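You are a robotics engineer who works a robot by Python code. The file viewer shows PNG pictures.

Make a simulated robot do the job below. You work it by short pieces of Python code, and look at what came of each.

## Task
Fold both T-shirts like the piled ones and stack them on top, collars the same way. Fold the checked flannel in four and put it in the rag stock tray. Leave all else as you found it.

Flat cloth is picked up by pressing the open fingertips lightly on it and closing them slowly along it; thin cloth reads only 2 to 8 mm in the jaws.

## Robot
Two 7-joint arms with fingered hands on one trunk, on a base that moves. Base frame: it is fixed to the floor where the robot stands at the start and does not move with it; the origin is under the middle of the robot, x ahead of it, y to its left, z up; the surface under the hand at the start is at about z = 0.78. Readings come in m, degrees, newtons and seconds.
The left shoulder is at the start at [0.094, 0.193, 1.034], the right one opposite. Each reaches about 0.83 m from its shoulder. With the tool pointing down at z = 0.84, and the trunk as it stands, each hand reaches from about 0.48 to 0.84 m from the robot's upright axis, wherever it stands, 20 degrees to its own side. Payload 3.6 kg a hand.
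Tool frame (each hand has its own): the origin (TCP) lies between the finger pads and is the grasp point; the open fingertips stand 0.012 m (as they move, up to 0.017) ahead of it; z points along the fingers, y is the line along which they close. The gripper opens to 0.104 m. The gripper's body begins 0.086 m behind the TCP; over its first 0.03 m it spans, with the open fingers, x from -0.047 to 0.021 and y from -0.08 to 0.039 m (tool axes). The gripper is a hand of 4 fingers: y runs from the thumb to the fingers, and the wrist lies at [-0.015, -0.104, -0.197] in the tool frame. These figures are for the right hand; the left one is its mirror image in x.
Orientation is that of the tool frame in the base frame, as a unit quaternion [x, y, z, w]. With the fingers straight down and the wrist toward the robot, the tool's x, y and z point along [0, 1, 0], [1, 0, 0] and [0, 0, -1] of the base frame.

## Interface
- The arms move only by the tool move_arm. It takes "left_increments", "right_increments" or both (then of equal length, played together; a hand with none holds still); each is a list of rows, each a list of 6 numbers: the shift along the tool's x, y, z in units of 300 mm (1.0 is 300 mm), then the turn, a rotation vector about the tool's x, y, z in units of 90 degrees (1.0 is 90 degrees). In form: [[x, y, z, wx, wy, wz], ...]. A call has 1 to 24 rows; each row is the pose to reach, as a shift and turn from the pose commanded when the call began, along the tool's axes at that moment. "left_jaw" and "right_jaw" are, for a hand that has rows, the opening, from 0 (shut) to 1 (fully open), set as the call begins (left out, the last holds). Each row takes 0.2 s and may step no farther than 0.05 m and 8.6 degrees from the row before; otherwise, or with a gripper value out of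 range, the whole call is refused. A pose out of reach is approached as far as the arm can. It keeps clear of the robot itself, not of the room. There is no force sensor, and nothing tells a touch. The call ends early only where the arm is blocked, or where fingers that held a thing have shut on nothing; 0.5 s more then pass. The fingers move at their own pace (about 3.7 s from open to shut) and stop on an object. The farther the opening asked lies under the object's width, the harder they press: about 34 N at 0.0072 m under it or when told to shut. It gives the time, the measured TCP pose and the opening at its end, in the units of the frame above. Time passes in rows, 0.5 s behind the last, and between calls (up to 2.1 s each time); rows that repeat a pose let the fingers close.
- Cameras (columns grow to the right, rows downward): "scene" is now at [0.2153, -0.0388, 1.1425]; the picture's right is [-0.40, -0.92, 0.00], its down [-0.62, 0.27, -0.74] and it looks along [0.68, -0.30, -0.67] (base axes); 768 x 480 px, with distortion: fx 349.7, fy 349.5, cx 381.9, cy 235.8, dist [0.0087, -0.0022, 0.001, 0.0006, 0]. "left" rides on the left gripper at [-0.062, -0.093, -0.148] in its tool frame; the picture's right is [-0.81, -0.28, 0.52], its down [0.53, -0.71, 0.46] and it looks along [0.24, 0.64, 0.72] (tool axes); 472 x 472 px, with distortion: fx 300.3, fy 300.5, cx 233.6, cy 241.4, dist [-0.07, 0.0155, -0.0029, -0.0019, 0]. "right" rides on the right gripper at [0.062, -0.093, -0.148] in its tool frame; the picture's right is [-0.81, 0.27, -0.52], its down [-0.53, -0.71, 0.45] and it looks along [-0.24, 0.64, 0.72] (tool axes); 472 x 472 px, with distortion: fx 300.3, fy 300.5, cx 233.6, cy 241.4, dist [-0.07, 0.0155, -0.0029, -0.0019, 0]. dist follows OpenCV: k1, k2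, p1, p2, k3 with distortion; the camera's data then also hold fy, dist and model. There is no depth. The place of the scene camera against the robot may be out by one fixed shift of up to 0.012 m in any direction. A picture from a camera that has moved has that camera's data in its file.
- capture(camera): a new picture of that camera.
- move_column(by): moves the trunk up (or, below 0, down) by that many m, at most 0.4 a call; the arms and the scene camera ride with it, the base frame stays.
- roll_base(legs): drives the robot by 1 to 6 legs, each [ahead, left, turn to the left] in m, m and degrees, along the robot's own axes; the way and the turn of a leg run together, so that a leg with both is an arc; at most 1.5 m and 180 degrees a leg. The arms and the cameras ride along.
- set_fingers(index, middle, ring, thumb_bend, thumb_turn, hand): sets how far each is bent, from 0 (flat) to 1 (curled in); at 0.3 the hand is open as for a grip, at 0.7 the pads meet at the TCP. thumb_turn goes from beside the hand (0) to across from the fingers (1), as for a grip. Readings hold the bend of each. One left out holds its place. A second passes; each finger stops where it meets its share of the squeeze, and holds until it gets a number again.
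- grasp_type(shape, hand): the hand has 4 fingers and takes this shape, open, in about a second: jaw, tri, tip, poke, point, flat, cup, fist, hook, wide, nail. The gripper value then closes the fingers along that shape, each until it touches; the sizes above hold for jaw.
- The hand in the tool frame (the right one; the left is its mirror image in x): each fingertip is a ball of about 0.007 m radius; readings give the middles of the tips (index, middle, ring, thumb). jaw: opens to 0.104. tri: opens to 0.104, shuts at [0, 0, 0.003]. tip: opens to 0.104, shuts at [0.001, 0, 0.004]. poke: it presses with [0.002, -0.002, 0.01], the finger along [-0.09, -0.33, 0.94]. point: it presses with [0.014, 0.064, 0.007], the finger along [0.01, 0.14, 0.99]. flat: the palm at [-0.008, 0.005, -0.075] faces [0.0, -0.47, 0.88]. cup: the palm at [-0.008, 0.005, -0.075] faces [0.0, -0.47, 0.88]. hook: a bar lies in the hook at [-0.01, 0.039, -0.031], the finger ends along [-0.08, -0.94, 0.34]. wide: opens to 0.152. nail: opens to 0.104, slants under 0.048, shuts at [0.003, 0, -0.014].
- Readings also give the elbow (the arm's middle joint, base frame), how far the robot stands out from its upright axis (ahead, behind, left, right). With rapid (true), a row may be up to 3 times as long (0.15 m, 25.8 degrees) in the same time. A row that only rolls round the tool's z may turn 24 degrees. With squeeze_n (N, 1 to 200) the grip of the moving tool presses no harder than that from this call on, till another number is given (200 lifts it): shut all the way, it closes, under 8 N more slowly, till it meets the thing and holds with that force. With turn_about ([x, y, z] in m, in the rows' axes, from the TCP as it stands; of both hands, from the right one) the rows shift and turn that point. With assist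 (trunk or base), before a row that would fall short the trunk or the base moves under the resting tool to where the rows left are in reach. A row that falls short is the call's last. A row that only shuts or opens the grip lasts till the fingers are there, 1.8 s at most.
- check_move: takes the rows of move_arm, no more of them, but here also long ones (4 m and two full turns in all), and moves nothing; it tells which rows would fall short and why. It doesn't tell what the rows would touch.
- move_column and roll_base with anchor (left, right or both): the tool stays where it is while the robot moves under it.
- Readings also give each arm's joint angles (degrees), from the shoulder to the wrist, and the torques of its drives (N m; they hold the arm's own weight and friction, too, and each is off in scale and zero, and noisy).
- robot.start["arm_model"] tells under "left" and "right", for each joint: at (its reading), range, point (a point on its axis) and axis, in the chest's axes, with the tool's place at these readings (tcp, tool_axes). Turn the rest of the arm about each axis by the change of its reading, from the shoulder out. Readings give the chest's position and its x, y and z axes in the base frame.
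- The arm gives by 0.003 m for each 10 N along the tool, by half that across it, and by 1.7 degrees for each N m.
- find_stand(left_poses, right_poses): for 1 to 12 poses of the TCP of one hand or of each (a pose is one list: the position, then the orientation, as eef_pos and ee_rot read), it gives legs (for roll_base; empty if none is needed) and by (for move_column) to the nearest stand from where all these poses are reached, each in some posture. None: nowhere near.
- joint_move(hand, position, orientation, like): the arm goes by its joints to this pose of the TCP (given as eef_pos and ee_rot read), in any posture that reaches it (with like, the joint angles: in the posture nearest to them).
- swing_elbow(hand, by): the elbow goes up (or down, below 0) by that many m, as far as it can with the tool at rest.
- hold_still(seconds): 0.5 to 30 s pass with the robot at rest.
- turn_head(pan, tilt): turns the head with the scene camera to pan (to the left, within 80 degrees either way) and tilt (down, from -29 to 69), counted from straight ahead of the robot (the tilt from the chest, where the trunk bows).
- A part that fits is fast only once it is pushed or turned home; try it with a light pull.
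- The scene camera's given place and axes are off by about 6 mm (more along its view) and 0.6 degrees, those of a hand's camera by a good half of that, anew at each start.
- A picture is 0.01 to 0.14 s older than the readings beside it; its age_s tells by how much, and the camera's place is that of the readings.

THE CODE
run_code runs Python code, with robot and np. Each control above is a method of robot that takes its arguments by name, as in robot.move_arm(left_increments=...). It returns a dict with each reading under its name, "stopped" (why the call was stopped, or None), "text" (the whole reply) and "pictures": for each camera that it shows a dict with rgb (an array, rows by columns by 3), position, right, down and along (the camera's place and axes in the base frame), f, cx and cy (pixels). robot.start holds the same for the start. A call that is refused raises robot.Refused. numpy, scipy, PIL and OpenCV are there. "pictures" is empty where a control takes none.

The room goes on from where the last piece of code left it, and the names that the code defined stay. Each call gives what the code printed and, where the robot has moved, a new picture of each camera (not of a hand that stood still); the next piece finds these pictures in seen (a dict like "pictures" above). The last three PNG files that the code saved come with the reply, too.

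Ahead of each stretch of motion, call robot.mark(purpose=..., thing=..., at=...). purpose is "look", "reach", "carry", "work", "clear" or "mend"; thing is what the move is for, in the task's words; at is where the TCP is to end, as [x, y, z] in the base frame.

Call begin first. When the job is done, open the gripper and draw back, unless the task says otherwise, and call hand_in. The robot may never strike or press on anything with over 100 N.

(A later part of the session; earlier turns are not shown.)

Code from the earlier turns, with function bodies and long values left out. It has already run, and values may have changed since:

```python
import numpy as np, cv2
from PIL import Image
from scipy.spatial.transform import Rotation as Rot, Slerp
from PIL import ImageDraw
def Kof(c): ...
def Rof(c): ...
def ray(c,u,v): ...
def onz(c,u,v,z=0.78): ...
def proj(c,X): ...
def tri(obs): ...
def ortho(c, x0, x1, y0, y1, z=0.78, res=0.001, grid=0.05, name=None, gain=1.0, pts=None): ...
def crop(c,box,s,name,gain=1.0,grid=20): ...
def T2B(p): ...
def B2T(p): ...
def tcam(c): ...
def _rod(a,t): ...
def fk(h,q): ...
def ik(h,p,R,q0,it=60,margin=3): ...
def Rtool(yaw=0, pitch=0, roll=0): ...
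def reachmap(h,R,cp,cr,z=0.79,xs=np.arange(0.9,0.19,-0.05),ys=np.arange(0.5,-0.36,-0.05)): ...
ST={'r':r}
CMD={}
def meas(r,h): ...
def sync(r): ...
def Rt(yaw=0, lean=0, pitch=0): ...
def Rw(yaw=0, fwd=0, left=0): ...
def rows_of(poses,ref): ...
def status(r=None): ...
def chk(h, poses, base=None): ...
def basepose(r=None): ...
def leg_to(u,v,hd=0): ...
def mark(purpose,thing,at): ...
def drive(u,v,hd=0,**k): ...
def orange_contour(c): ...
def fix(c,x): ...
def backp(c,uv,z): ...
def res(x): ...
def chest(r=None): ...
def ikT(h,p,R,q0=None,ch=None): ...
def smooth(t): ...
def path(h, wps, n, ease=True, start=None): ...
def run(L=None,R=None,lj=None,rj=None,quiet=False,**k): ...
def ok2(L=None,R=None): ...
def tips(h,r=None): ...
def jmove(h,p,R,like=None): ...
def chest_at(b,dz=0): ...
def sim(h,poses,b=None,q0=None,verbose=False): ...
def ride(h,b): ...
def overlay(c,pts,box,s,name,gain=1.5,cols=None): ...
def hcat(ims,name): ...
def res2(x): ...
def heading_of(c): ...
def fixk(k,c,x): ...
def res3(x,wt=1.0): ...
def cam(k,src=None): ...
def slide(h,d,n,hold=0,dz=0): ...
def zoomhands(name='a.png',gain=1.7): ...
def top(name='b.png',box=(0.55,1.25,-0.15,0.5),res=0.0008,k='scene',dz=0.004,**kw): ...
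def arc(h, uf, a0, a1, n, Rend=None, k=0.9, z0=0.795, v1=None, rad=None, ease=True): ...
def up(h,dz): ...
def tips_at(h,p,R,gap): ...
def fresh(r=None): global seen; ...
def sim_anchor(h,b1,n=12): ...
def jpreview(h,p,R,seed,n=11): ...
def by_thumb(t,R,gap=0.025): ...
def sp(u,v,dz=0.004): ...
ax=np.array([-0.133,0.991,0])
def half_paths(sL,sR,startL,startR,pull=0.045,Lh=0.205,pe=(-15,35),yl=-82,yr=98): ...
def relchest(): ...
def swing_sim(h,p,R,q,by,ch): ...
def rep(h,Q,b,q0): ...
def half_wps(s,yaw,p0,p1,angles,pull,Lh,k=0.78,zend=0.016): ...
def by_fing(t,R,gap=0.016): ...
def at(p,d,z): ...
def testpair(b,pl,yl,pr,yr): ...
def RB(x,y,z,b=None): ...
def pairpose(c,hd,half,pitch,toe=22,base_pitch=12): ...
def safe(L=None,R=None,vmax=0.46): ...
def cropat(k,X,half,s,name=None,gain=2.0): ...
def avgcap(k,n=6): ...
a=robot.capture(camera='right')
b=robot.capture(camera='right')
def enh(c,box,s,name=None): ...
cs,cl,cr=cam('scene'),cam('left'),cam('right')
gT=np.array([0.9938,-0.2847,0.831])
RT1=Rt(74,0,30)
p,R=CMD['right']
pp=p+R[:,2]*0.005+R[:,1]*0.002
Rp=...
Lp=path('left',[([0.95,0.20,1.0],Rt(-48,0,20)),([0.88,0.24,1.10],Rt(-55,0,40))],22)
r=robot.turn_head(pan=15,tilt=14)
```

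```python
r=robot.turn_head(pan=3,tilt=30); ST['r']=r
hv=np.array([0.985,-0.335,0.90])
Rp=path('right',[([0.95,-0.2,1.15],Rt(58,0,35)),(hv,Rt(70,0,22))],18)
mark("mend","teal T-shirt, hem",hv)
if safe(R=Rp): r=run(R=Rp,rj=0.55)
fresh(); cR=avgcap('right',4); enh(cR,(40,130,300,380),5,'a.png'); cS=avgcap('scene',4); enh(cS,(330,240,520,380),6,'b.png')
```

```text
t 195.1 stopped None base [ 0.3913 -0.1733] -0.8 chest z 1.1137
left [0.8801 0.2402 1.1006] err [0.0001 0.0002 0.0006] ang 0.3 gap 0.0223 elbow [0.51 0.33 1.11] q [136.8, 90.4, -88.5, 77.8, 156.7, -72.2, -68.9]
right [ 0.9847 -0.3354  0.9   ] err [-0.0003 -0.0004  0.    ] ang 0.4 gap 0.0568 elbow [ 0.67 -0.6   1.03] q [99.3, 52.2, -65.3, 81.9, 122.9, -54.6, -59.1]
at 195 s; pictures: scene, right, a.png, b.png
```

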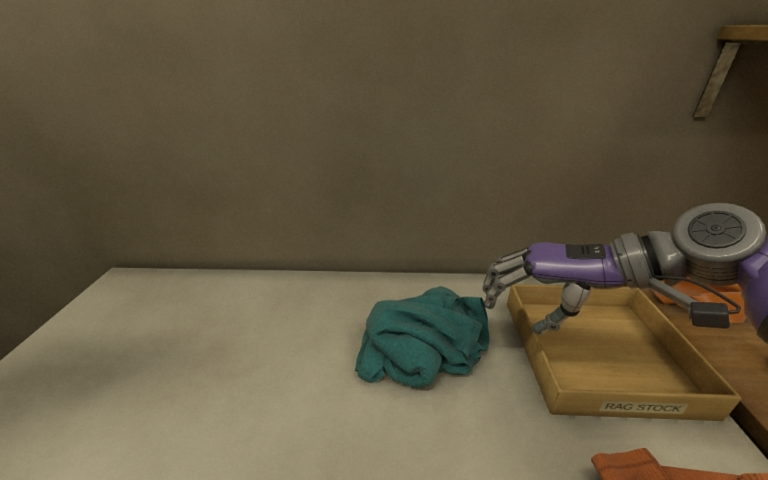

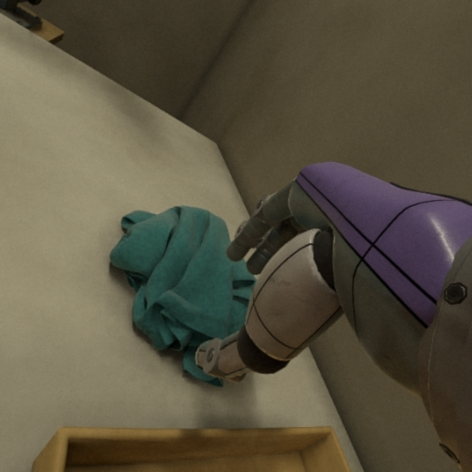

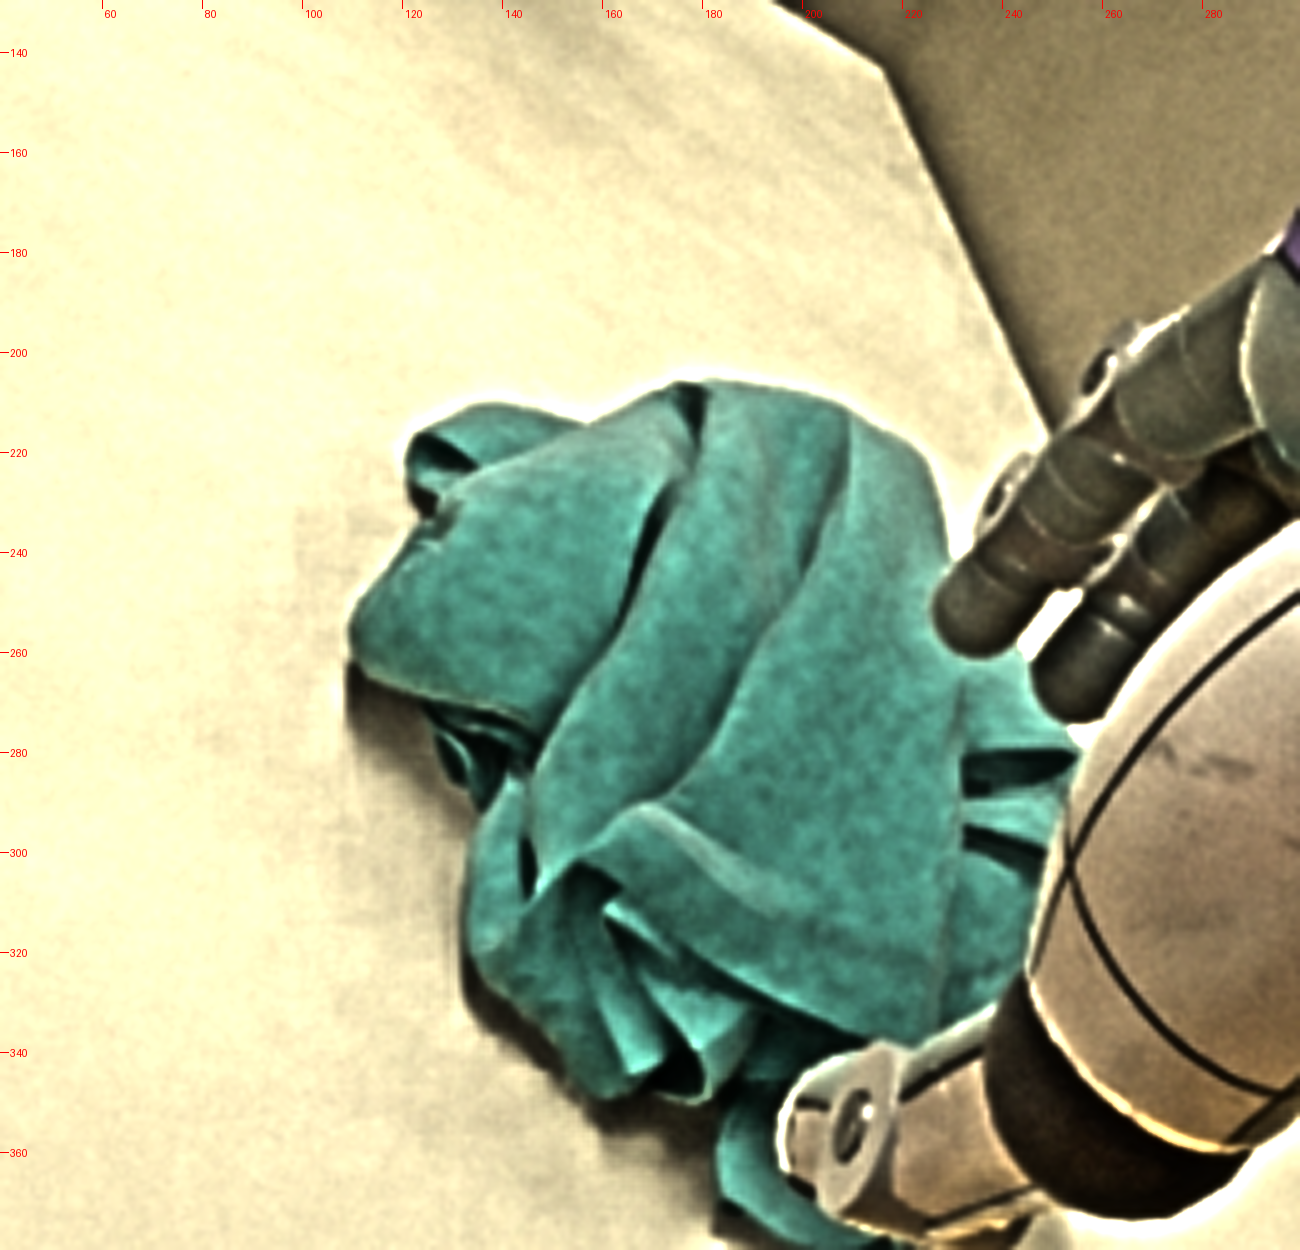

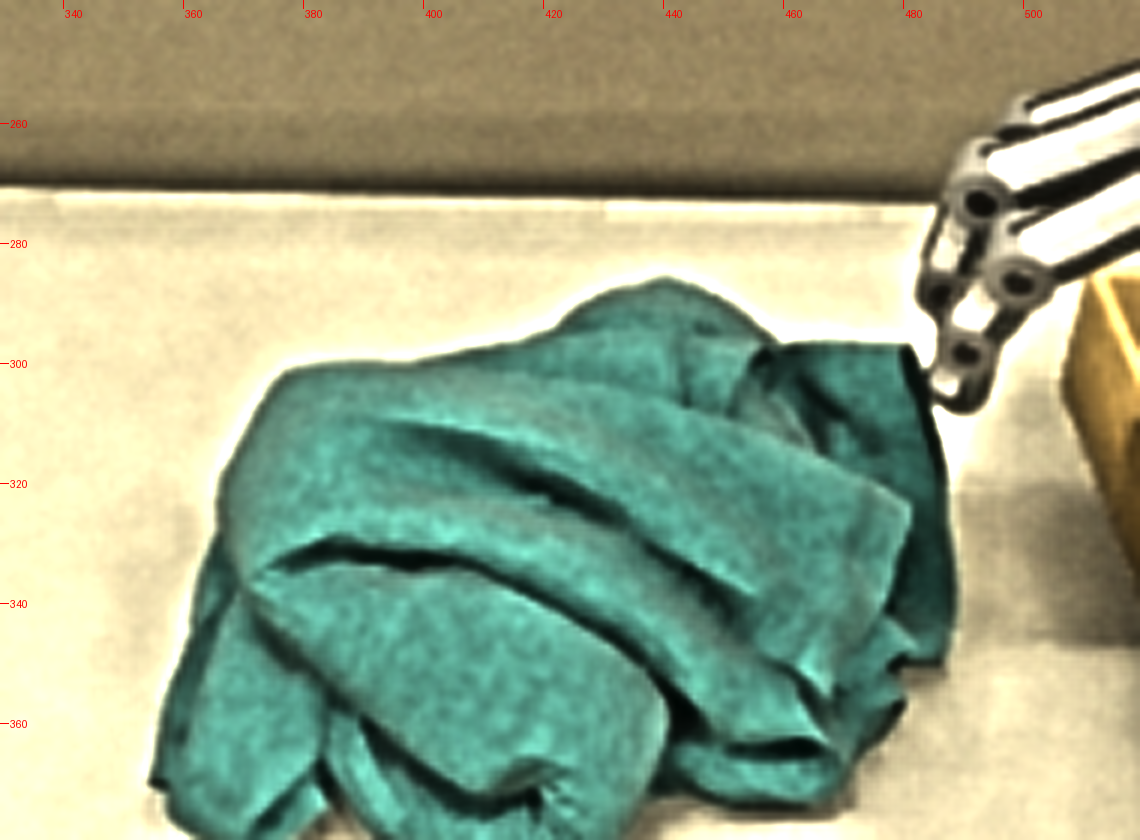

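```python
cs,cr=cam('scene'),cam('right'); print(tri([(cs,481,323),(cr,226,340)]))
gT=np.array([1.036,-0.282,0.829]); RT1=Rt(76,0,33); nT=np.array([0.24,0.97,0])
Rp=path('right',[(gT-nT*0.04+[0,0,0.026],RT1),(gT-nT*0.02+[0,0,0.008],RT1),(gT,RT1)],9)
mark("mend","teal T-shirt, hem corner",gT)
if safe(R=Rp):
    r=run(R=Rp,rj=0.40,quiet=True)
    r=run(R=[CMD['right']]*7,rj=0)
    r=run(R=path('right',[(gT+[-0.01,0.02,0.09],RT1)],6))
fresh(); enh(avgcap('right',3),(130,220,330,420),5,'a.png')
```

```text
(array([ 1.0411, -0.3106,  0.8262]), [0.0, 0.0])
t 200.6 stopped None base [ 0.3913 -0.1733] -0.8 chest z 1.1137
left [0.88   0.2402 1.1006] err [-0.      0.0002  0.0006] ang 0.3 gap 0.0223 elbow [0.51 0.33 1.11] q [136.8, 90.4, -88.5, 77.8, 156.7, -72.2, -68.9]
right [ 1.0353 -0.2819  0.8294] err [-0.0007  0.0001  0.0004] ang 0.1 gap 0.0 elbow [ 0.72 -0.51  0.98] q [92.2, 31.2, -57.3, 50.5, 130.8, -63.7, -85.5]
t 202.1 stopped None base [ 0.3913 -0.1733] -0.8 chest z 1.1138
left [0.8799 0.2403 1.1005] err [-0.0001  0.0003  0.0005] ang 0.3 gap 0.0223 elbow [0.51 0.33 1.11] q [136.7, 90.4, -88.5, 77.8, 156.8, -72.1, -69.0]
right [ 1.0257 -0.2616  0.9192] err [-0.0003  0.0004  0.0002] ang 0.1 gap 0.0 elbow [ 0.72 -0.54  1.01] q [98.7, 36.9, -59.6, 66.0, 129.0, -59.0, -70.0]
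at 202 s; pictures: scene, right, a.png
```

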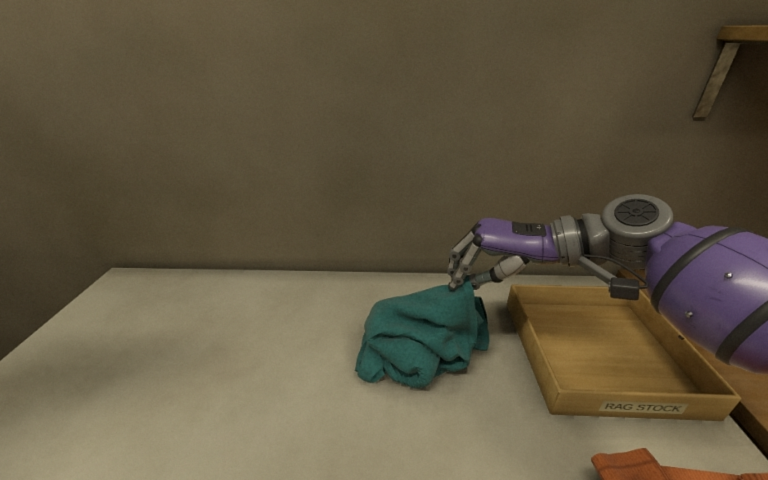

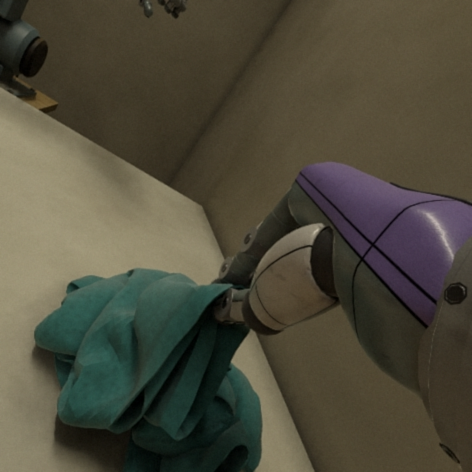

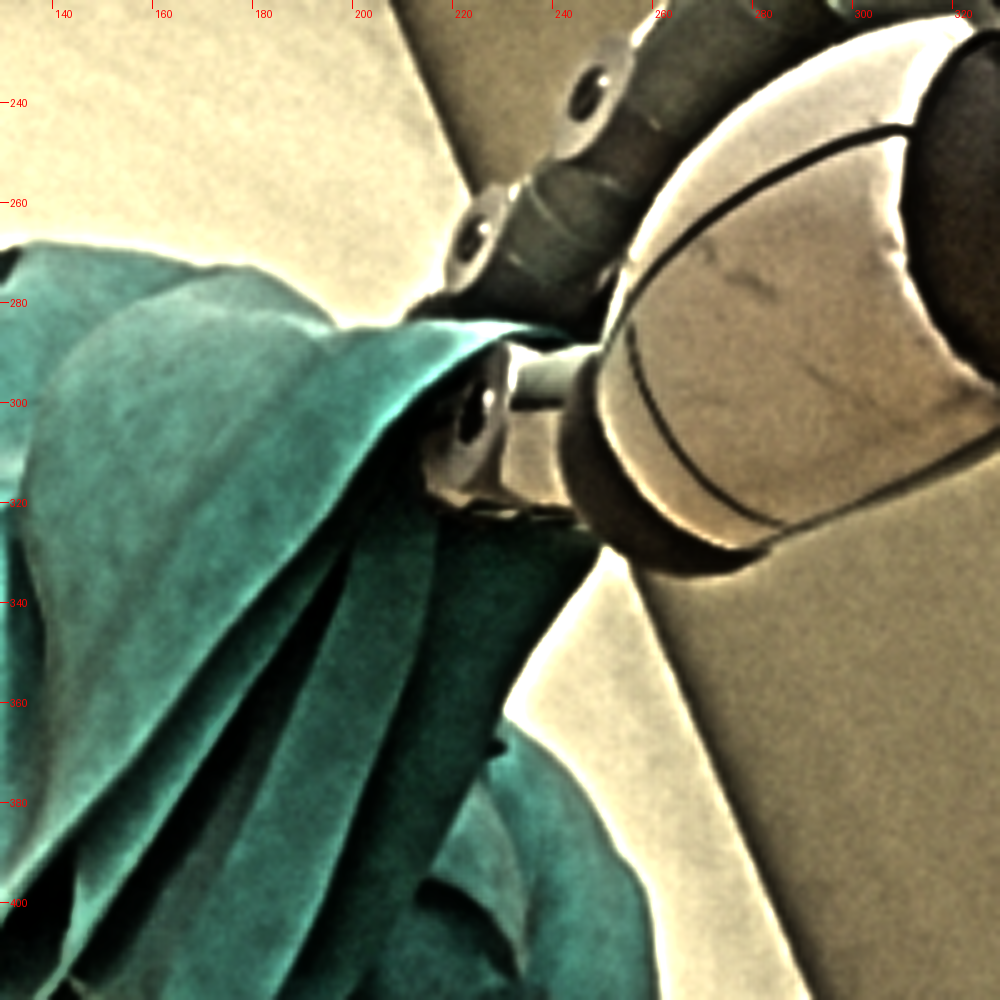

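```python
fresh()
print(status() if callable(status) else status)
from PIL import Image
for k in ['scene','right','left']:
    Image.fromarray(seen[k]['rgb']).save(f'cur_{k}.png')
import inspect
```

```text
t 202.1 stopped None base [ 0.3913 -0.1733] -0.8 chest z 1.1138
left [0.8799 0.2403 1.1005] err [-0.0001  0.0003  0.0005] ang 0.3 gap 0.0223 elbow [0.51 0.33 1.11] q [136.7, 90.4, -88.5, 77.8, 156.8, -72.1, -69.0]
right [ 1.0257 -0.2616  0.9192] err [-0.0003  0.0004  0.0002] ang 0.1 gap 0.0 elbow [ 0.72 -0.54  1.01] q [98.7, 36.9, -59.6, 66.0, 129.0, -59.0, -70.0]
None
at 203 s; pictures: cur_scene.png, cur_right.png, cur_left.png
```

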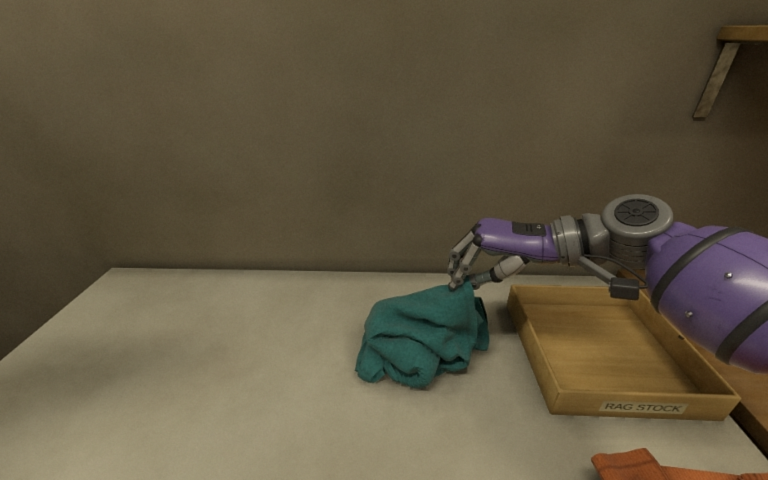

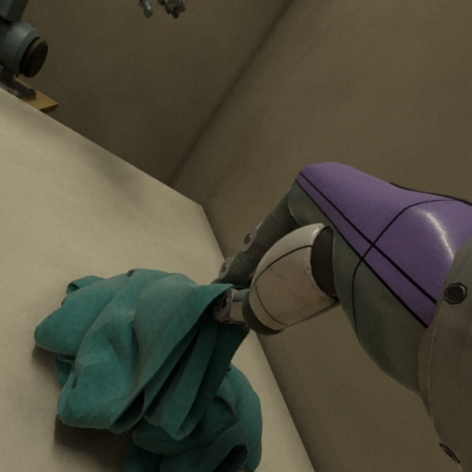

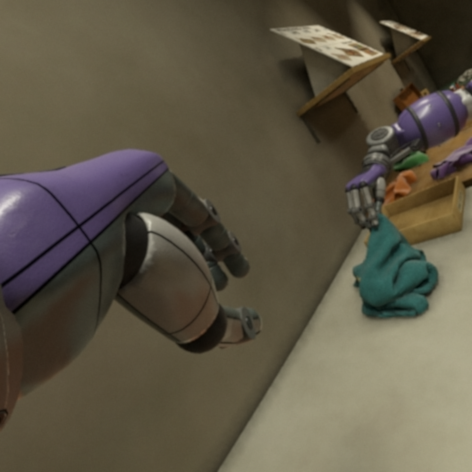

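```python
W=[((0.97,-0.2,1.05),Rt(62,0,35)),((0.93,-0.08,1.25),Rt(50,0,45)),((0.92,-0.02,1.38),Rt(45,0,50))]
Q=path('right',W,20)
rep('right',Q,None,None)
if safe(R=Q):
    mark('work','teal T-shirt',W[-1][0])
    run(R=Q)
    r=robot.turn_head(pan=20,tilt=16); ST['r']=r
```

```text
r err 0.000 elbow maxv [ 0.72 -0.43  1.28] minz [ 0.71 -0.54  1.01] q4 70..108 q6 -56..-29 q2 15..48 end [155.  16. -70.  85.  67. -48.  48.]
t 207.1 stopped None base [ 0.3913 -0.1733] -0.8 chest z 1.114
left [0.8799 0.2403 1.1005] err [-0.0001  0.0003  0.0005] ang 0.3 gap 0.0223 elbow [0.51 0.33 1.11] q [136.7, 90.4, -88.5, 77.8, 156.8, -72.1, -69.0]
right [ 0.9191 -0.02    1.3799] err [-0.0009 -0.     -0.0001] ang 0.3 gap 0.0 elbow [ 0.73 -0.43  1.27] q [153.8, 15.1, -67.6, 85.4, 66.4, -49.6, 46.2]
at 208 s; pictures: scene, right
```

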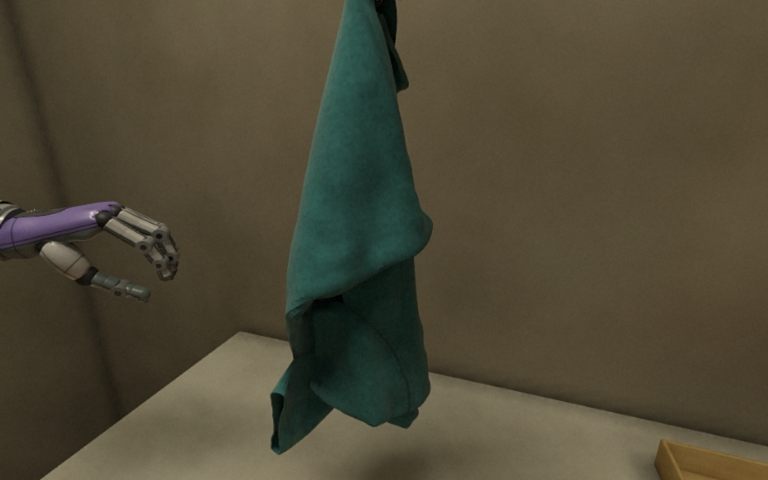

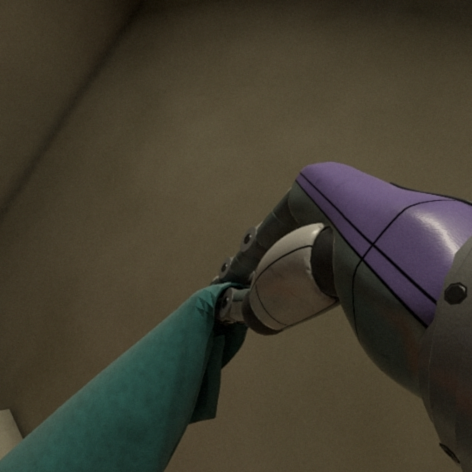

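```python
fresh()
A={k:avgcap(k,6) for k in ('scene','left','right')}
enh(A['scene'],(230,0,490,480),3,'a.png')
Image.fromarray(np.clip(A['left']['rgb']*1.8,0,255).astype(np.uint8)).resize((944,944),Image.BICUBIC).save('b.png')
enh(A['right'],(0,240,300,472),3,'c.png')
for k in ('scene','left','right'): print(k,np.round(cam(k)['position'],3))
```

```text
scene [ 0.615 -0.135  1.266]
left [0.738 0.34  1.151]
right [ 0.751 -0.101  1.405]
at 211 s; pictures: a.png, b.png, c.png
```

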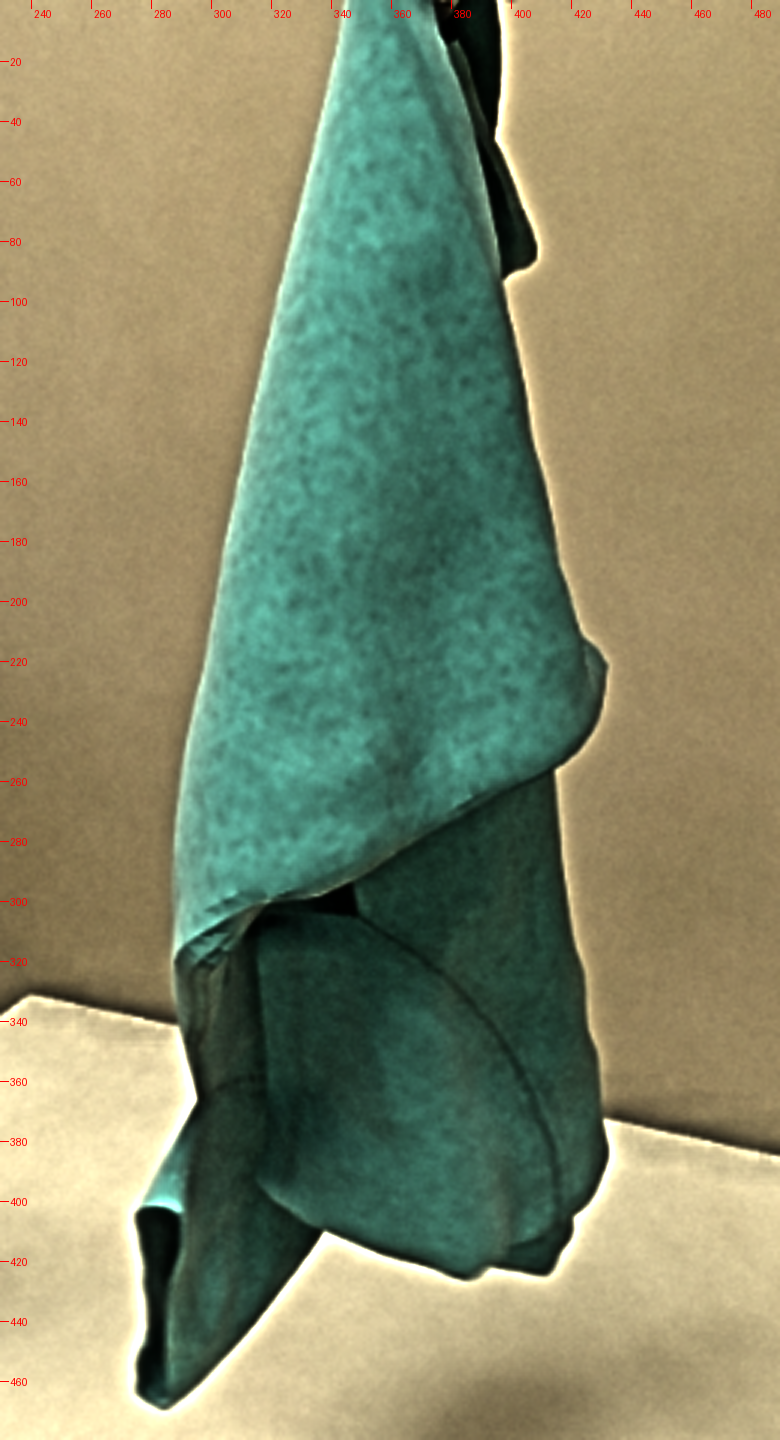

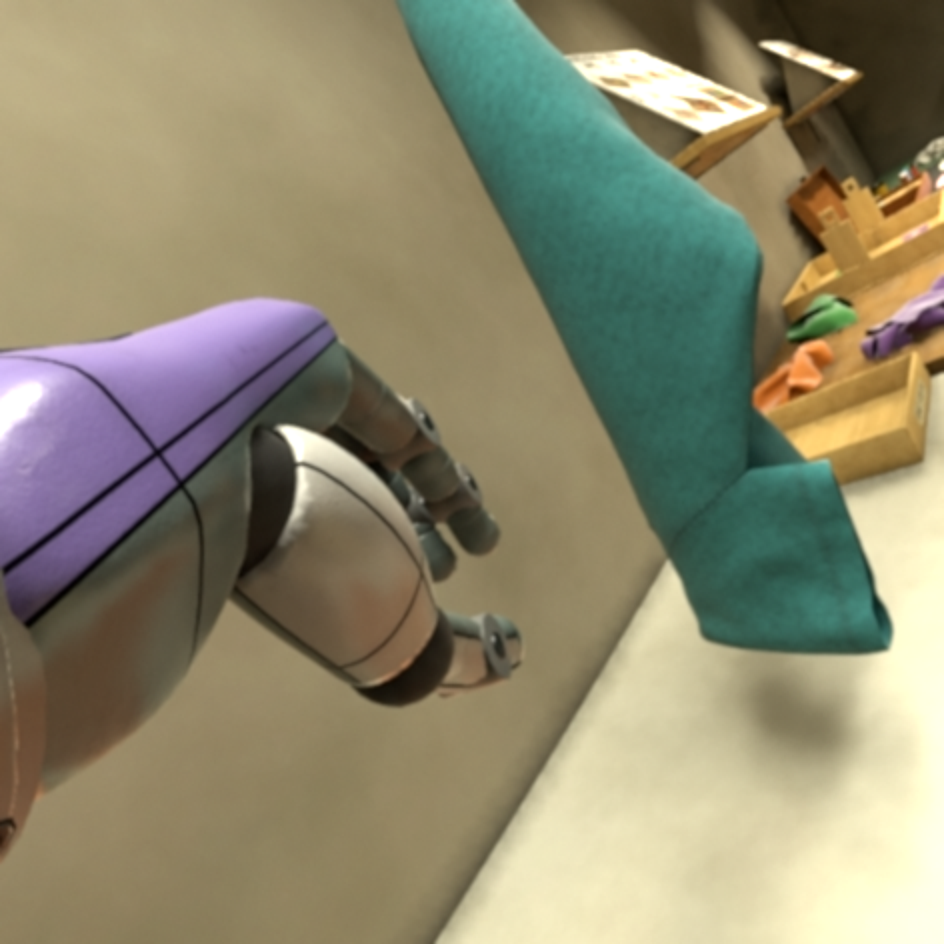

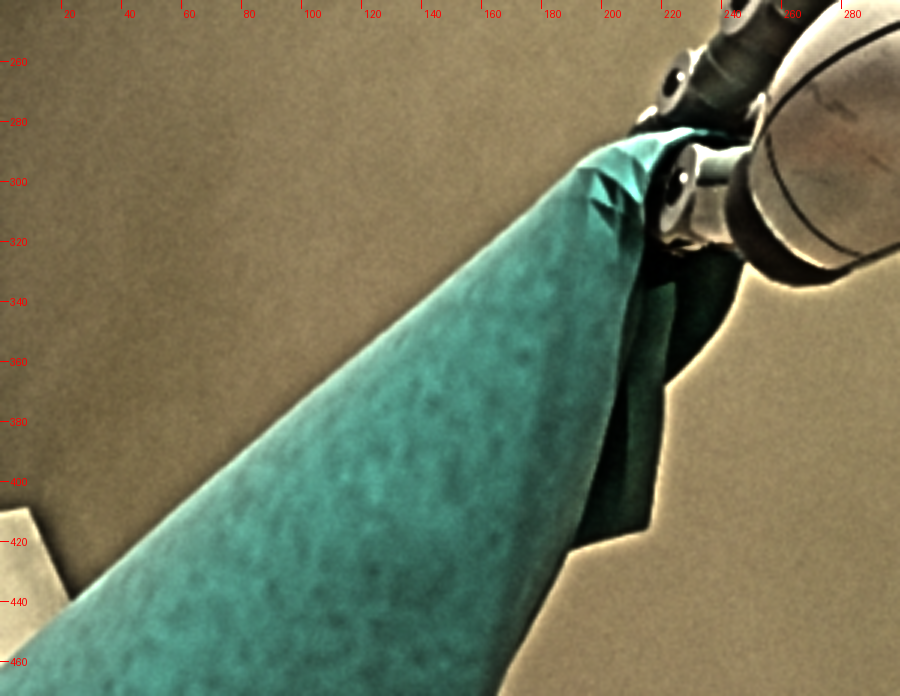

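```python
fresh()
cs,cl,cr_=cam('scene'),cam('left'),cam('right')
for n,a,b in [('cuff top',(277,402),(414,231)),('cuff low',(284,468),(444,322)),('sh',(337,410),(351,318)),('armpit',(295,365),(374,234)),('bulge1',(289,315),(377,118)),('bulge2',(432,222),(377,118)),('bulge3',(432,222),(335,82))]:
    X,e=tri([(cs,*a),(cl,*b)]); print(n,X.round(3),e, 'dist from grip',np.linalg.norm(X-CMD['right'][0]).round(3))
X,e=tri([(cs,408,86),(cr_,216,415)]); print(X.round(3),e)
for d in (0.25,0.28,0.31,0.34,0.37):
    X=np.array(cs['position'])+ray(cs,432,222)*d; print(d,X.round(3),proj(cl,X).round(0)*2,proj(cr_,X).round(0))
Image.fromarray(np.clip(seen['scene']['rgb']*1.6,0,255).astype(np.uint8)).save('a.png')
enh(avgcap('left',6),(180,0,472,350),3,'b.png')
```

```text
cuff top [0.844 0.052 1.018] [0.0006, 0.0006] dist from grip 0.377
cuff low [0.859 0.065 0.914] [0.0003, 0.0003] dist from grip 0.478
sh [0.964 0.05  0.916] [0.0098, 0.0098] dist from grip 0.471
armpit [0.881 0.055 1.031] [0.001, 0.001] dist from grip 0.359
bulge1 [0.832 0.02  1.126] [0.0024, 0.0024] dist from grip 0.272
bulge2 [ 0.874 -0.084  1.159] [0.0396, 0.0396] dist from grip 0.235
bulge3 [ 0.886 -0.084  1.192] [0.004, 0.004] dist from grip 0.201
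[ 0.948 -0.045  1.306] [0.0001, 0.0001]
0.25 [ 0.853 -0.09   1.205] [[702. 106.]] [[-10000. -10000.]]
0.28 [ 0.882 -0.084  1.197] [[666. 148.]] [[-10000. -10000.]]
0.31 [ 0.911 -0.079  1.19 ] [[634. 188.]] [[106. 659.]]
0.34 [ 0.939 -0.073  1.183] [[606. 226.]] [[132. 612.]]
0.37 [ 0.968 -0.068  1.175] [[578. 258.]] [[151. 580.]]
at 213 s; pictures: a.png, b.png
```

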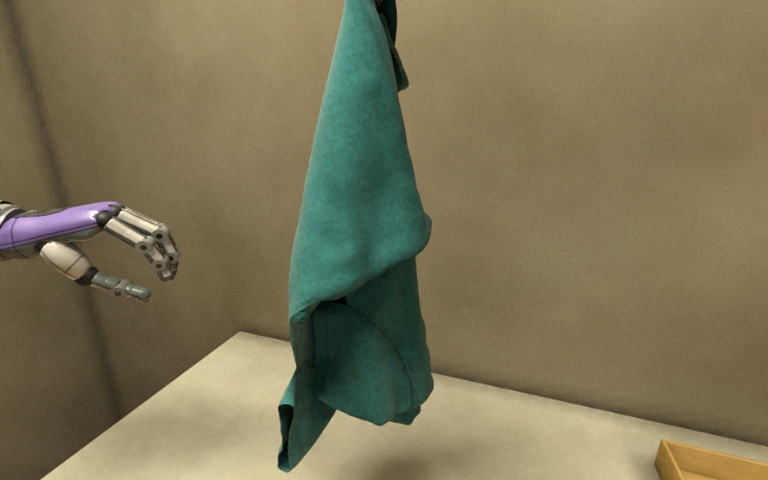

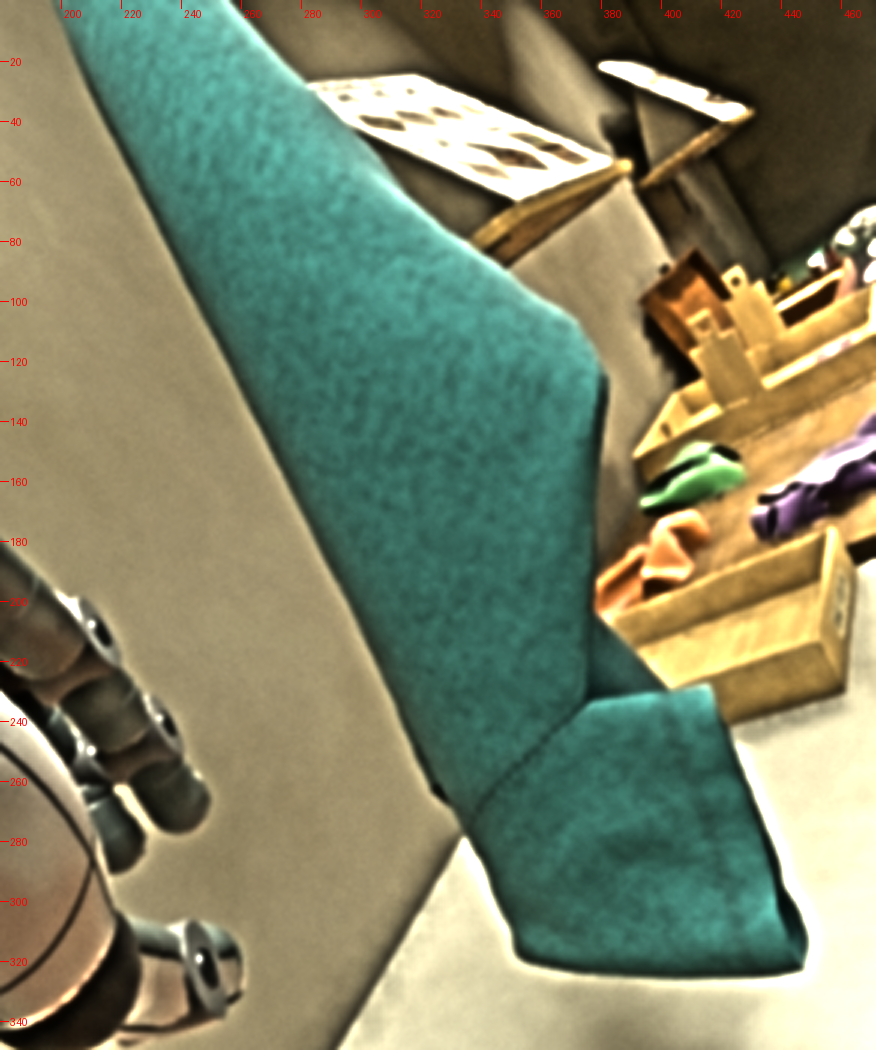

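```python
print('ax',ax)
import linecache
fn=half_wps.__code__.co_filename; print(fn, path.__code__.co_filename, pairpose.__code__.co_filename)
ks=[k for k in linecache.cache if k.startswith(fn[:5])]
print(len(ks),ks[:5],ks[-3:])
```

```text
ax [-0.133  0.991  0.   ]
code61 code12 code72
11 ['code6', 'code60', 'code61', 'code62', 'code63'] ['code67', 'code68', 'code69']
at 213 s; pictures: none, as the robot has not moved
```

```python
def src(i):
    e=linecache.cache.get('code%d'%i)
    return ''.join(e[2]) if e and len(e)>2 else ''
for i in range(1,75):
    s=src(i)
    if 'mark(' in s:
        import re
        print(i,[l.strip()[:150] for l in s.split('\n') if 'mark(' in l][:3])
```

```text
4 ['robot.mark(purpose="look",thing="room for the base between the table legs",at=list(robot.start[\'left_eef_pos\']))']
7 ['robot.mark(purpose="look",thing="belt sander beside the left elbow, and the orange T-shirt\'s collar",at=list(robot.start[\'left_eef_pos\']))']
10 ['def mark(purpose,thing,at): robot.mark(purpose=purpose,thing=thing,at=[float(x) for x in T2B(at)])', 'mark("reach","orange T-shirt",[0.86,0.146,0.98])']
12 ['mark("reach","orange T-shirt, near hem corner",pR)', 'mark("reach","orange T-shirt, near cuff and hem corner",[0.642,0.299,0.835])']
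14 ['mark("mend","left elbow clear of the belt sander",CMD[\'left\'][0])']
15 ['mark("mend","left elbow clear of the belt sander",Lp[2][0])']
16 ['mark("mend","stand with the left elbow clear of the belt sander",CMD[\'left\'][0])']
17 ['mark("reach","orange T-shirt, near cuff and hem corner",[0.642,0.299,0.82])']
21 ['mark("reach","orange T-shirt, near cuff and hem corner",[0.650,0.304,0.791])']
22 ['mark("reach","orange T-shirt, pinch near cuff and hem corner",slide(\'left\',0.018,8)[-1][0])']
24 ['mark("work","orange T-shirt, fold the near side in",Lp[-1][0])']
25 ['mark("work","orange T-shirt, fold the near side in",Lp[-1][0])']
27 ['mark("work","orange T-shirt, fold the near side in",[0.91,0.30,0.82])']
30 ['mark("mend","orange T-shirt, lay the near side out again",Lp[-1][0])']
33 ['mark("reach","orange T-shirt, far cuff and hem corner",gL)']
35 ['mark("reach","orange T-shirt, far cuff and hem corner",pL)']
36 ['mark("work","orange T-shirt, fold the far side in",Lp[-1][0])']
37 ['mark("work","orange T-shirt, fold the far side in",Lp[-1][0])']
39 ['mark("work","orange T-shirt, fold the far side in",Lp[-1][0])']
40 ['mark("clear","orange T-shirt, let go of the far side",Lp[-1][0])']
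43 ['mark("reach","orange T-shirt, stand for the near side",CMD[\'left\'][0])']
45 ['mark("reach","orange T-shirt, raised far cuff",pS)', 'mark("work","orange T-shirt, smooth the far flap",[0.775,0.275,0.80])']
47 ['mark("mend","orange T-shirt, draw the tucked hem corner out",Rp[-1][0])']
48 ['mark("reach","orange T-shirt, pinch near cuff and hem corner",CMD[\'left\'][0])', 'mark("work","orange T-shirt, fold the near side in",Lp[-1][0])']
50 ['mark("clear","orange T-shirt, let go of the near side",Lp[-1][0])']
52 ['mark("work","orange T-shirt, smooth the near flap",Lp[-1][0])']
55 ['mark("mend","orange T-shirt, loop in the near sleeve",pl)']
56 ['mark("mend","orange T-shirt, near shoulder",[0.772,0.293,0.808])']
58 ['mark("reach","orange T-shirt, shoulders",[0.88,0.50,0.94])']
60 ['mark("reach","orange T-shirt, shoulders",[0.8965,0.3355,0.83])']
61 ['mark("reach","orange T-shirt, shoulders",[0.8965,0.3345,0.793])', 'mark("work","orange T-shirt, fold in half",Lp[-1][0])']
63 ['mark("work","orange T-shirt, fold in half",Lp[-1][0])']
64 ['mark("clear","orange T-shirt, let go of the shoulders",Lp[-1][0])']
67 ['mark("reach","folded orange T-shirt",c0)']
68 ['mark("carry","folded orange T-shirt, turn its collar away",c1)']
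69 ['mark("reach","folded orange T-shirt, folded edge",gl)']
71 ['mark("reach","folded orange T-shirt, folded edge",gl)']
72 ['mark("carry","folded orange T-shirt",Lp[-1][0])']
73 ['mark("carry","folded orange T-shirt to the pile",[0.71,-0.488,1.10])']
at 213 s; pictures: none, as the robot has not moved
```

```python
def Rh(hd,el,roll=0):
    a,e=np.radians([hd,el]); z=np.array([np.cos(e)*np.cos(a),np.cos(e)*np.sin(a),np.sin(e)]); y=np.array([-np.sin(a),np.cos(a),0]); x=np.cross(y,z)
    return np.array([x,y,z]).T@Rot.from_euler('z',roll,degrees=True).as_matrix()
print([j['range'] for j in robot.start['arm_model']['left']['joints']] if isinstance(robot.start['arm_model']['left'],dict) and 'joints' in robot.start['arm_model']['left'] else robot.start['arm_model']['left'])
for P in ([0.99,0.08,1.02],[1.03,0.12,1.02]):
  for hd in (-20,-45,-70):
    for el in (15,35):
        Q=path('left',[(P,Rh(hd,el))],20)
        print(P,hd,el,end=' '); rep('left',Q,None,None)
print({k:v for k,v in ST['r'].items() if 'stand' in k or 'travel' in k})
```

```text
{'at': [129.42, 32.13, -67.83, 98.78, 62.55, -96.4, 59.5], 'range': [[-66.0, 170.0], [-23.0, 147.0], [-147.0, 147.0], [2.0, 144.0], [-164.0, 164.0], [-115.0, 115.0], [-172.0, 172.0]], 'point': [[0.02, 0.1246, 0.0], [0.02, 0.1926, 0.0], [0.0812, 0.2424, 0.0503], [0.2282, 0.3357, 0.1854], [0.2513, 0.2686, 0.251], [0.2591, 0.1009, 0.3519], [0.3117, 0.1009, 0.336]], 'axis': [[0.0, -1.0, 0.0], [-0.635, 0.0, 0.7725], [-0.6542, -0.5319, -0.5377], [0.7431, -0.3195, -0.588], [-0.0395, 0.8562, -0.5151], [-0.2503, -0.5075, -0.8245], [-0.9569, 0.0004, 0.2903]], 'slides': [False, False, False, False, False, False, False], 'tcp': [0.4597, 0.0858, 0.2542], 'tool_axes': [[0.0004, 1.0, -0.0001], [0.8077, -0.0002, 0.5896], [0.5896, -0.0003, -0.8077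]]}
[0.99, 0.08, 1.02] -20 15 l err 0.053 elbow maxv [0.49 0.33 1.09] minz [0.44 0.32 1.03] q4 78..123 q6 -69..94 q2 56..108 end [ 130.   57. -131.  123.  152.   95.   40.]
[0.99, 0.08, 1.02] -20 35 l err 0.096 elbow maxv [0.49 0.33 1.09] minz [0.43 0.32 1.02] q4 78..120 q6 -70..105 q2 49..112 end [ 117.   50. -124.  110.  138.  105.   54.]
[0.99, 0.08, 1.02] -45 15 l err 0.066 elbow maxv [0.49 0.33 1.09] minz [0.46 0.33 1.05] q4 78..119 q6 -70..61 q2 68..104 end [ 139.   69. -141.  117.  128.   61.   59.]
[0.99, 0.08, 1.02] -45 35 l err 0.117 elbow maxv [0.49 0.33 1.09] minz [0.44 0.32 1.03] q4 77..123 q6 -70..83 q2 58..108 end [ 124.   59. -134.  107.  120.   83.   76.]
[0.99, 0.08, 1.02] -70 15 l err 0.001 elbow maxv [0.51 0.33 1.11] minz [0.54 0.27 0.93] q4 77..99 q6 -71..-17 q2 55..90 end [ 44.  55. -11. 100. 161. -17.  -2.]
[0.99, 0.08, 1.02] -70 35 l err 0.001 elbow maxv [0.51 0.33 1.11] minz [0.55 0.19 0.85] q4 76..94 q6 -71..-26 q2 33..89 end [ 43.  34.  -1.  94. 161. -26.  -5.]
[1.03, 0.12, 1.02] -20 15 l err 0.062 elbow maxv [0.49 0.33 1.09] minz [0.45 0.33 1.05] q4 78..114 q6 -69..84 q2 58..105 end [ 132.   58. -132.  113.  152.   84.   45.]
[1.03, 0.12, 1.02] -20 35 l err 0.116 elbow maxv [0.49 0.33 1.09] minz [0.44 0.32 1.03] q4 78..119 q6 -70..96 q2 50..108 end [ 118.   51. -124.  100.  140.   96.   61.]
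[1.03, 0.12, 1.02] -45 15 l err 0.077 elbow maxv [0.49 0.33 1.09] minz [0.47 0.33 1.06] q4 77..113 q6 -70..54 q2 67..100 end [ 138.   68. -139.  105.  124.   55.   69.]
[1.03, 0.12, 1.02] -45 35 l err 0.004 elbow maxv [0.51 0.33 1.11] minz [0.57 0.13 0.82] q4 76..95 q6 -71..-9 q2 19..90 end [ 45.  19.   7.  95. 161. -10. -27.]
[1.03, 0.12, 1.02] -70 15 l err 0.000 elbow maxv [0.51 0.33 1.11] minz [0.58 0.27 0.94] q4 75..84 q6 -71..-26 q2 54..89 end [ 55.  54. -17.  85. 161. -26.  -1.]
[1.03, 0.12, 1.02] -70 35 l err 0.000 elbow maxv [0.51 0.33 1.11] minz [0.59 0.2  0.87] q4 69..79 q6 -71..-33 q2 35..89 end [ 52.  35.  -3.  79. 161. -34.  -4.]
{'trunk travel left (down, up)': [-0.335, 0.201], 'stands out': [0.56, 0.28, 0.66, 0.32]}
at 213 s; pictures: none, as the robot has not moved
```

```python
for pr,Rr in (([0.95,0.0,1.48],Rt(20,0,60)),([0.95,0.0,1.48],Rt(25,0,70)),([0.94,-0.01,1.48],Rt(25,0,55))):
    rep('right',path('right',[(pr,Rr)],14),None,None)
for pl,Rl in (([0.96,0.16,0.97],Rh(-65,22)),([0.96,0.16,0.97],Rh(-60,15,15)),([0.96,0.16,0.97],Rh(-60,25,-15))):
    Lp=path('left',[(pl,Rl)],20); q=rep('left',Lp,None,None); print(ok2(L=Lp))
    rep('left',path('left',[([1.016,0.035,1.03],Rl)],8,start=Lp[-1]),None,q)
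print(Rh(-60,15,15).round(2))
```

```text
r err 0.000 elbow maxv [ 0.69 -0.32  1.33] minz [ 0.73 -0.42  1.28] q4 60..84 q6 -61..-49 q2 -3..14 end [167.  -3. -72.  61.  46. -62.  59.]
r err 0.000 elbow maxv [ 0.71 -0.35  1.31] minz [ 0.73 -0.42  1.27] q4 72..85 q6 -55..-49 q2 2..14 end [161.   2. -71.  73.  32. -56.  69.]
r err 0.000 elbow maxv [ 0.69 -0.34  1.33] minz [ 0.73 -0.42  1.28] q4 60..84 q6 -61..-49 q2 0..14 end [167.  -1. -68.  60.  55. -61.  51.]
l err 0.111 elbow maxv [0.49 0.33 1.09] minz [0.43 0.32 1.02] q4 77..117 q6 -71..-7 q2 90..111 end [ 167.  112. -143.  117.  161.   -7.   14.]
True
l err 0.113 elbow maxv [0.44 0.32 1.03] minz [0.43 0.32 1.02] q4 96..119 q6 -5..61 q2 60..109 end [ 134.   60. -137.  102.  105.   56.   90.]
l err 0.117 elbow maxv [0.49 0.33 1.09] minz [0.42 0.31 1.01] q4 77..119 q6 -71..-2 q2 90..113 end [ 167.  113. -142.  119.  161.   -3.   -3.]
True
l err 0.118 elbow maxv [0.43 0.32 1.02] minz [0.43 0.32 1.02] q4 95..120 q6 0..67 q2 59..111 end [ 134.   60. -137.  103.  110.   62.   68.]
l err 0.090 elbow maxv [0.49 0.33 1.09] minz [0.43 0.32 1.02] q4 77..116 q6 -71..-6 q2 90..110 end [ 167.  110. -144.  116.  161.   -6.   28.]
True
l err 0.093 elbow maxv [0.45 0.33 1.04] minz [0.44 0.32 1.03] q4 102..118 q6 -4..52 q2 62..108 end [ 137.   62. -138.  107.  113.   50.   95.]
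[[ 0.35  0.8   0.48]
 [-0.09  0.54 -0.84]
 [-0.93  0.25  0.26]]
at 213 s; pictures: scene
```

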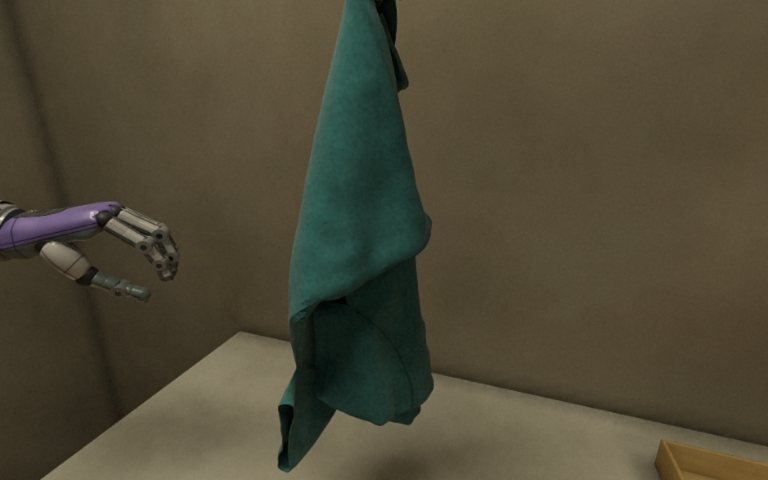

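```python
LIM=np.array(robot.start['arm_model']['left']['range'])
def multi(h,p,R,n=40,ch=None,seed=0):
    rg=np.random.default_rng(seed); out=[]; L_=np.array(robot.start['arm_model'][h]['range'])
    for i in range(n):
        q0=L_[:,0]+(L_[:,1]-L_[:,0])*rg.uniform(0.1,0.9,7); q0[1]=rg.uniform(0,80); q0[3]=90; q0[0]=rg.uniform(20,150)
        q,e,el=ikT(h,p,R,q0,ch)
        if e<0.002 and q[1]<88: out.append((np.minimum(q-L_[:,0],L_[:,1]-q).min(),q,el))
    out.sort(key=lambda x:-x[0]); return out
for Rl,nm in ((Rh(-65,22),'-65,22'),(Rh(-60,20,20),'-60,20,+20'),(Rh(-60,20,-20),'-60,20,-20'),(Rh(-40,20),'-40,20')):
    o=multi('left',[1.0,0.06,1.03],Rl)
    print(nm)
    for m,q,el in [x for x in o if x[2][2]>0.86][:4]: print('  ',round(m),q.round(0),el.round(2))
```

```text
-65,22
   41 [ 61.  66. -43. 103.  75.  24.  95.] [0.57 0.29 0.99]
   41 [ 65.  67. -48. 103.  78.  26.  93.] [0.57 0.3  1.  ]
   41 [102.  72. -95. 103.  91.  41.  91.] [0.6  0.3  1.06]
   41 [  56.   63.  -36.  103. -110.  -21.  -83.] [0.57 0.29 0.97]
-60,20,+20
   43 [  53.   56.  -32.  101. -111.  -30. -107.] [0.57 0.27 0.94]
   43 [ 73.  65. -61. 101.  85.  44.  68.] [0.59 0.29 1.  ]
   43 [  49.   53.  -26.  101. -117.  -26. -103.] [0.56 0.26 0.92]
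   43 [ 52.  56. -31. 101.  69.  29.  73.] [0.57 0.27 0.94]
-60,20,-20
   34 [  60.   70.  -38.  110.  -67.  -10. -105.] [0.56 0.31 1.01]
   34 [  60.   70.  -38.  110.  -66.  -10. -106.] [0.56 0.31 1.01]
   34 [100.  77. -87. 110. 106.  23.  91.] [0.57 0.31 1.07]
   34 [ 113.   76. -102.  110.  -74.  -26.  -87.] [0.58 0.31 1.08]
-40,20
   27 [ 101.   68.  -96.  117.  -50.  -62. -136.] [0.61 0.3  1.05]
   27 [ 82.  68. -72. 117. 129.  56.  38.] [0.6  0.3  1.02]
   27 [101.  68. -95. 117. 130.  62.  44.] [0.61 0.3  1.05]
   27 [ 115.   67. -112.  117.  131.   66.   48.] [0.62 0.29 1.07]
at 213 s; pictures: none, as the robot has not moved
```

```python
for Rl,nm in ((Rh(-80,20,20),'-80,20,20'),(Rh(-85,25,20),'-85,25,20'),(Rh(-90,20,15),'-90,20,15'),(Rh(-75,15,25),'-75,15,25')):
    for seed in ([50,50,-15,95,140,-25,0],[70,55,-40,90,140,-25,0]):
        pg=np.array([1.02,0.05,1.04]); 
        q,e,el=ikT('left',pg-0.13*Rl[:,2],Rl,seed); q2,e2,el2=ikT('left',pg,Rl,q)
        print(nm,q.round(0),round(e,4),el.round(2),'|',q2.round(0),round(e2,4),el2.round(2))
```

```text
-80,20,20 [ 58.  38.   3.  60. 153. -62. -16.] 0.0002 [0.61 0.21 0.89] | [ 57.  32.  -4.  82. 147. -40. -13.] 0.0001 [0.61 0.18 0.87]
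-80,20,20 [ 58.  42.  -3.  60. 161. -61. -20.] 0.0 [0.61 0.22 0.9 ] | [ 57.  36.  -9.  82. 157. -38. -19.] 0.0001 [0.61 0.2  0.88]
-85,25,20 [ 66.  35.  -0.  46. 154. -72. -17.] 0.0002 [0.65 0.19 0.91] | [ 59.  30.  -4.  76. 151. -47. -13.] 0.0 [0.63 0.17 0.87]
-85,25,20 [ 66.  37.  -6.  46. 161. -71. -19.] 0.0003 [0.64 0.2  0.91] | [ 60.  33.  -9.  76. 158. -45. -17.] 0.0 [0.63 0.18 0.88]
-90,20,15 [ 78.  38. -10.  33. 150. -81. -12.] 0.0001 [0.68 0.21 0.95] | [ 64.  36. -10.  72. 149. -51.  -5.] 0.0001 [0.64 0.2  0.9 ]
-90,20,15 [ 78.  41. -19.  33. 160. -79. -14.] 0.0003 [0.67 0.21 0.95] | [ 65.  40. -17.  72. 159. -49. -11.] 0.0001 [0.63 0.21 0.91]
-75,15,25 [ 52.  39.   8.  70. 151. -55. -21.] 0.0001 [0.59 0.22 0.89] | [ 55.  32.  -2.  85. 144. -35. -18.] 0.0 [0.61 0.18 0.87]
-75,15,25 [ 51.  44.   1.  70. 161. -53. -27.] 0.0 [0.58 0.23 0.9 ] | [ 55.  37.  -8.  85. 156. -33. -26.] 0.0 [0.6  0.2  0.88]
at 213 s; pictures: none, as the robot has not moved
```

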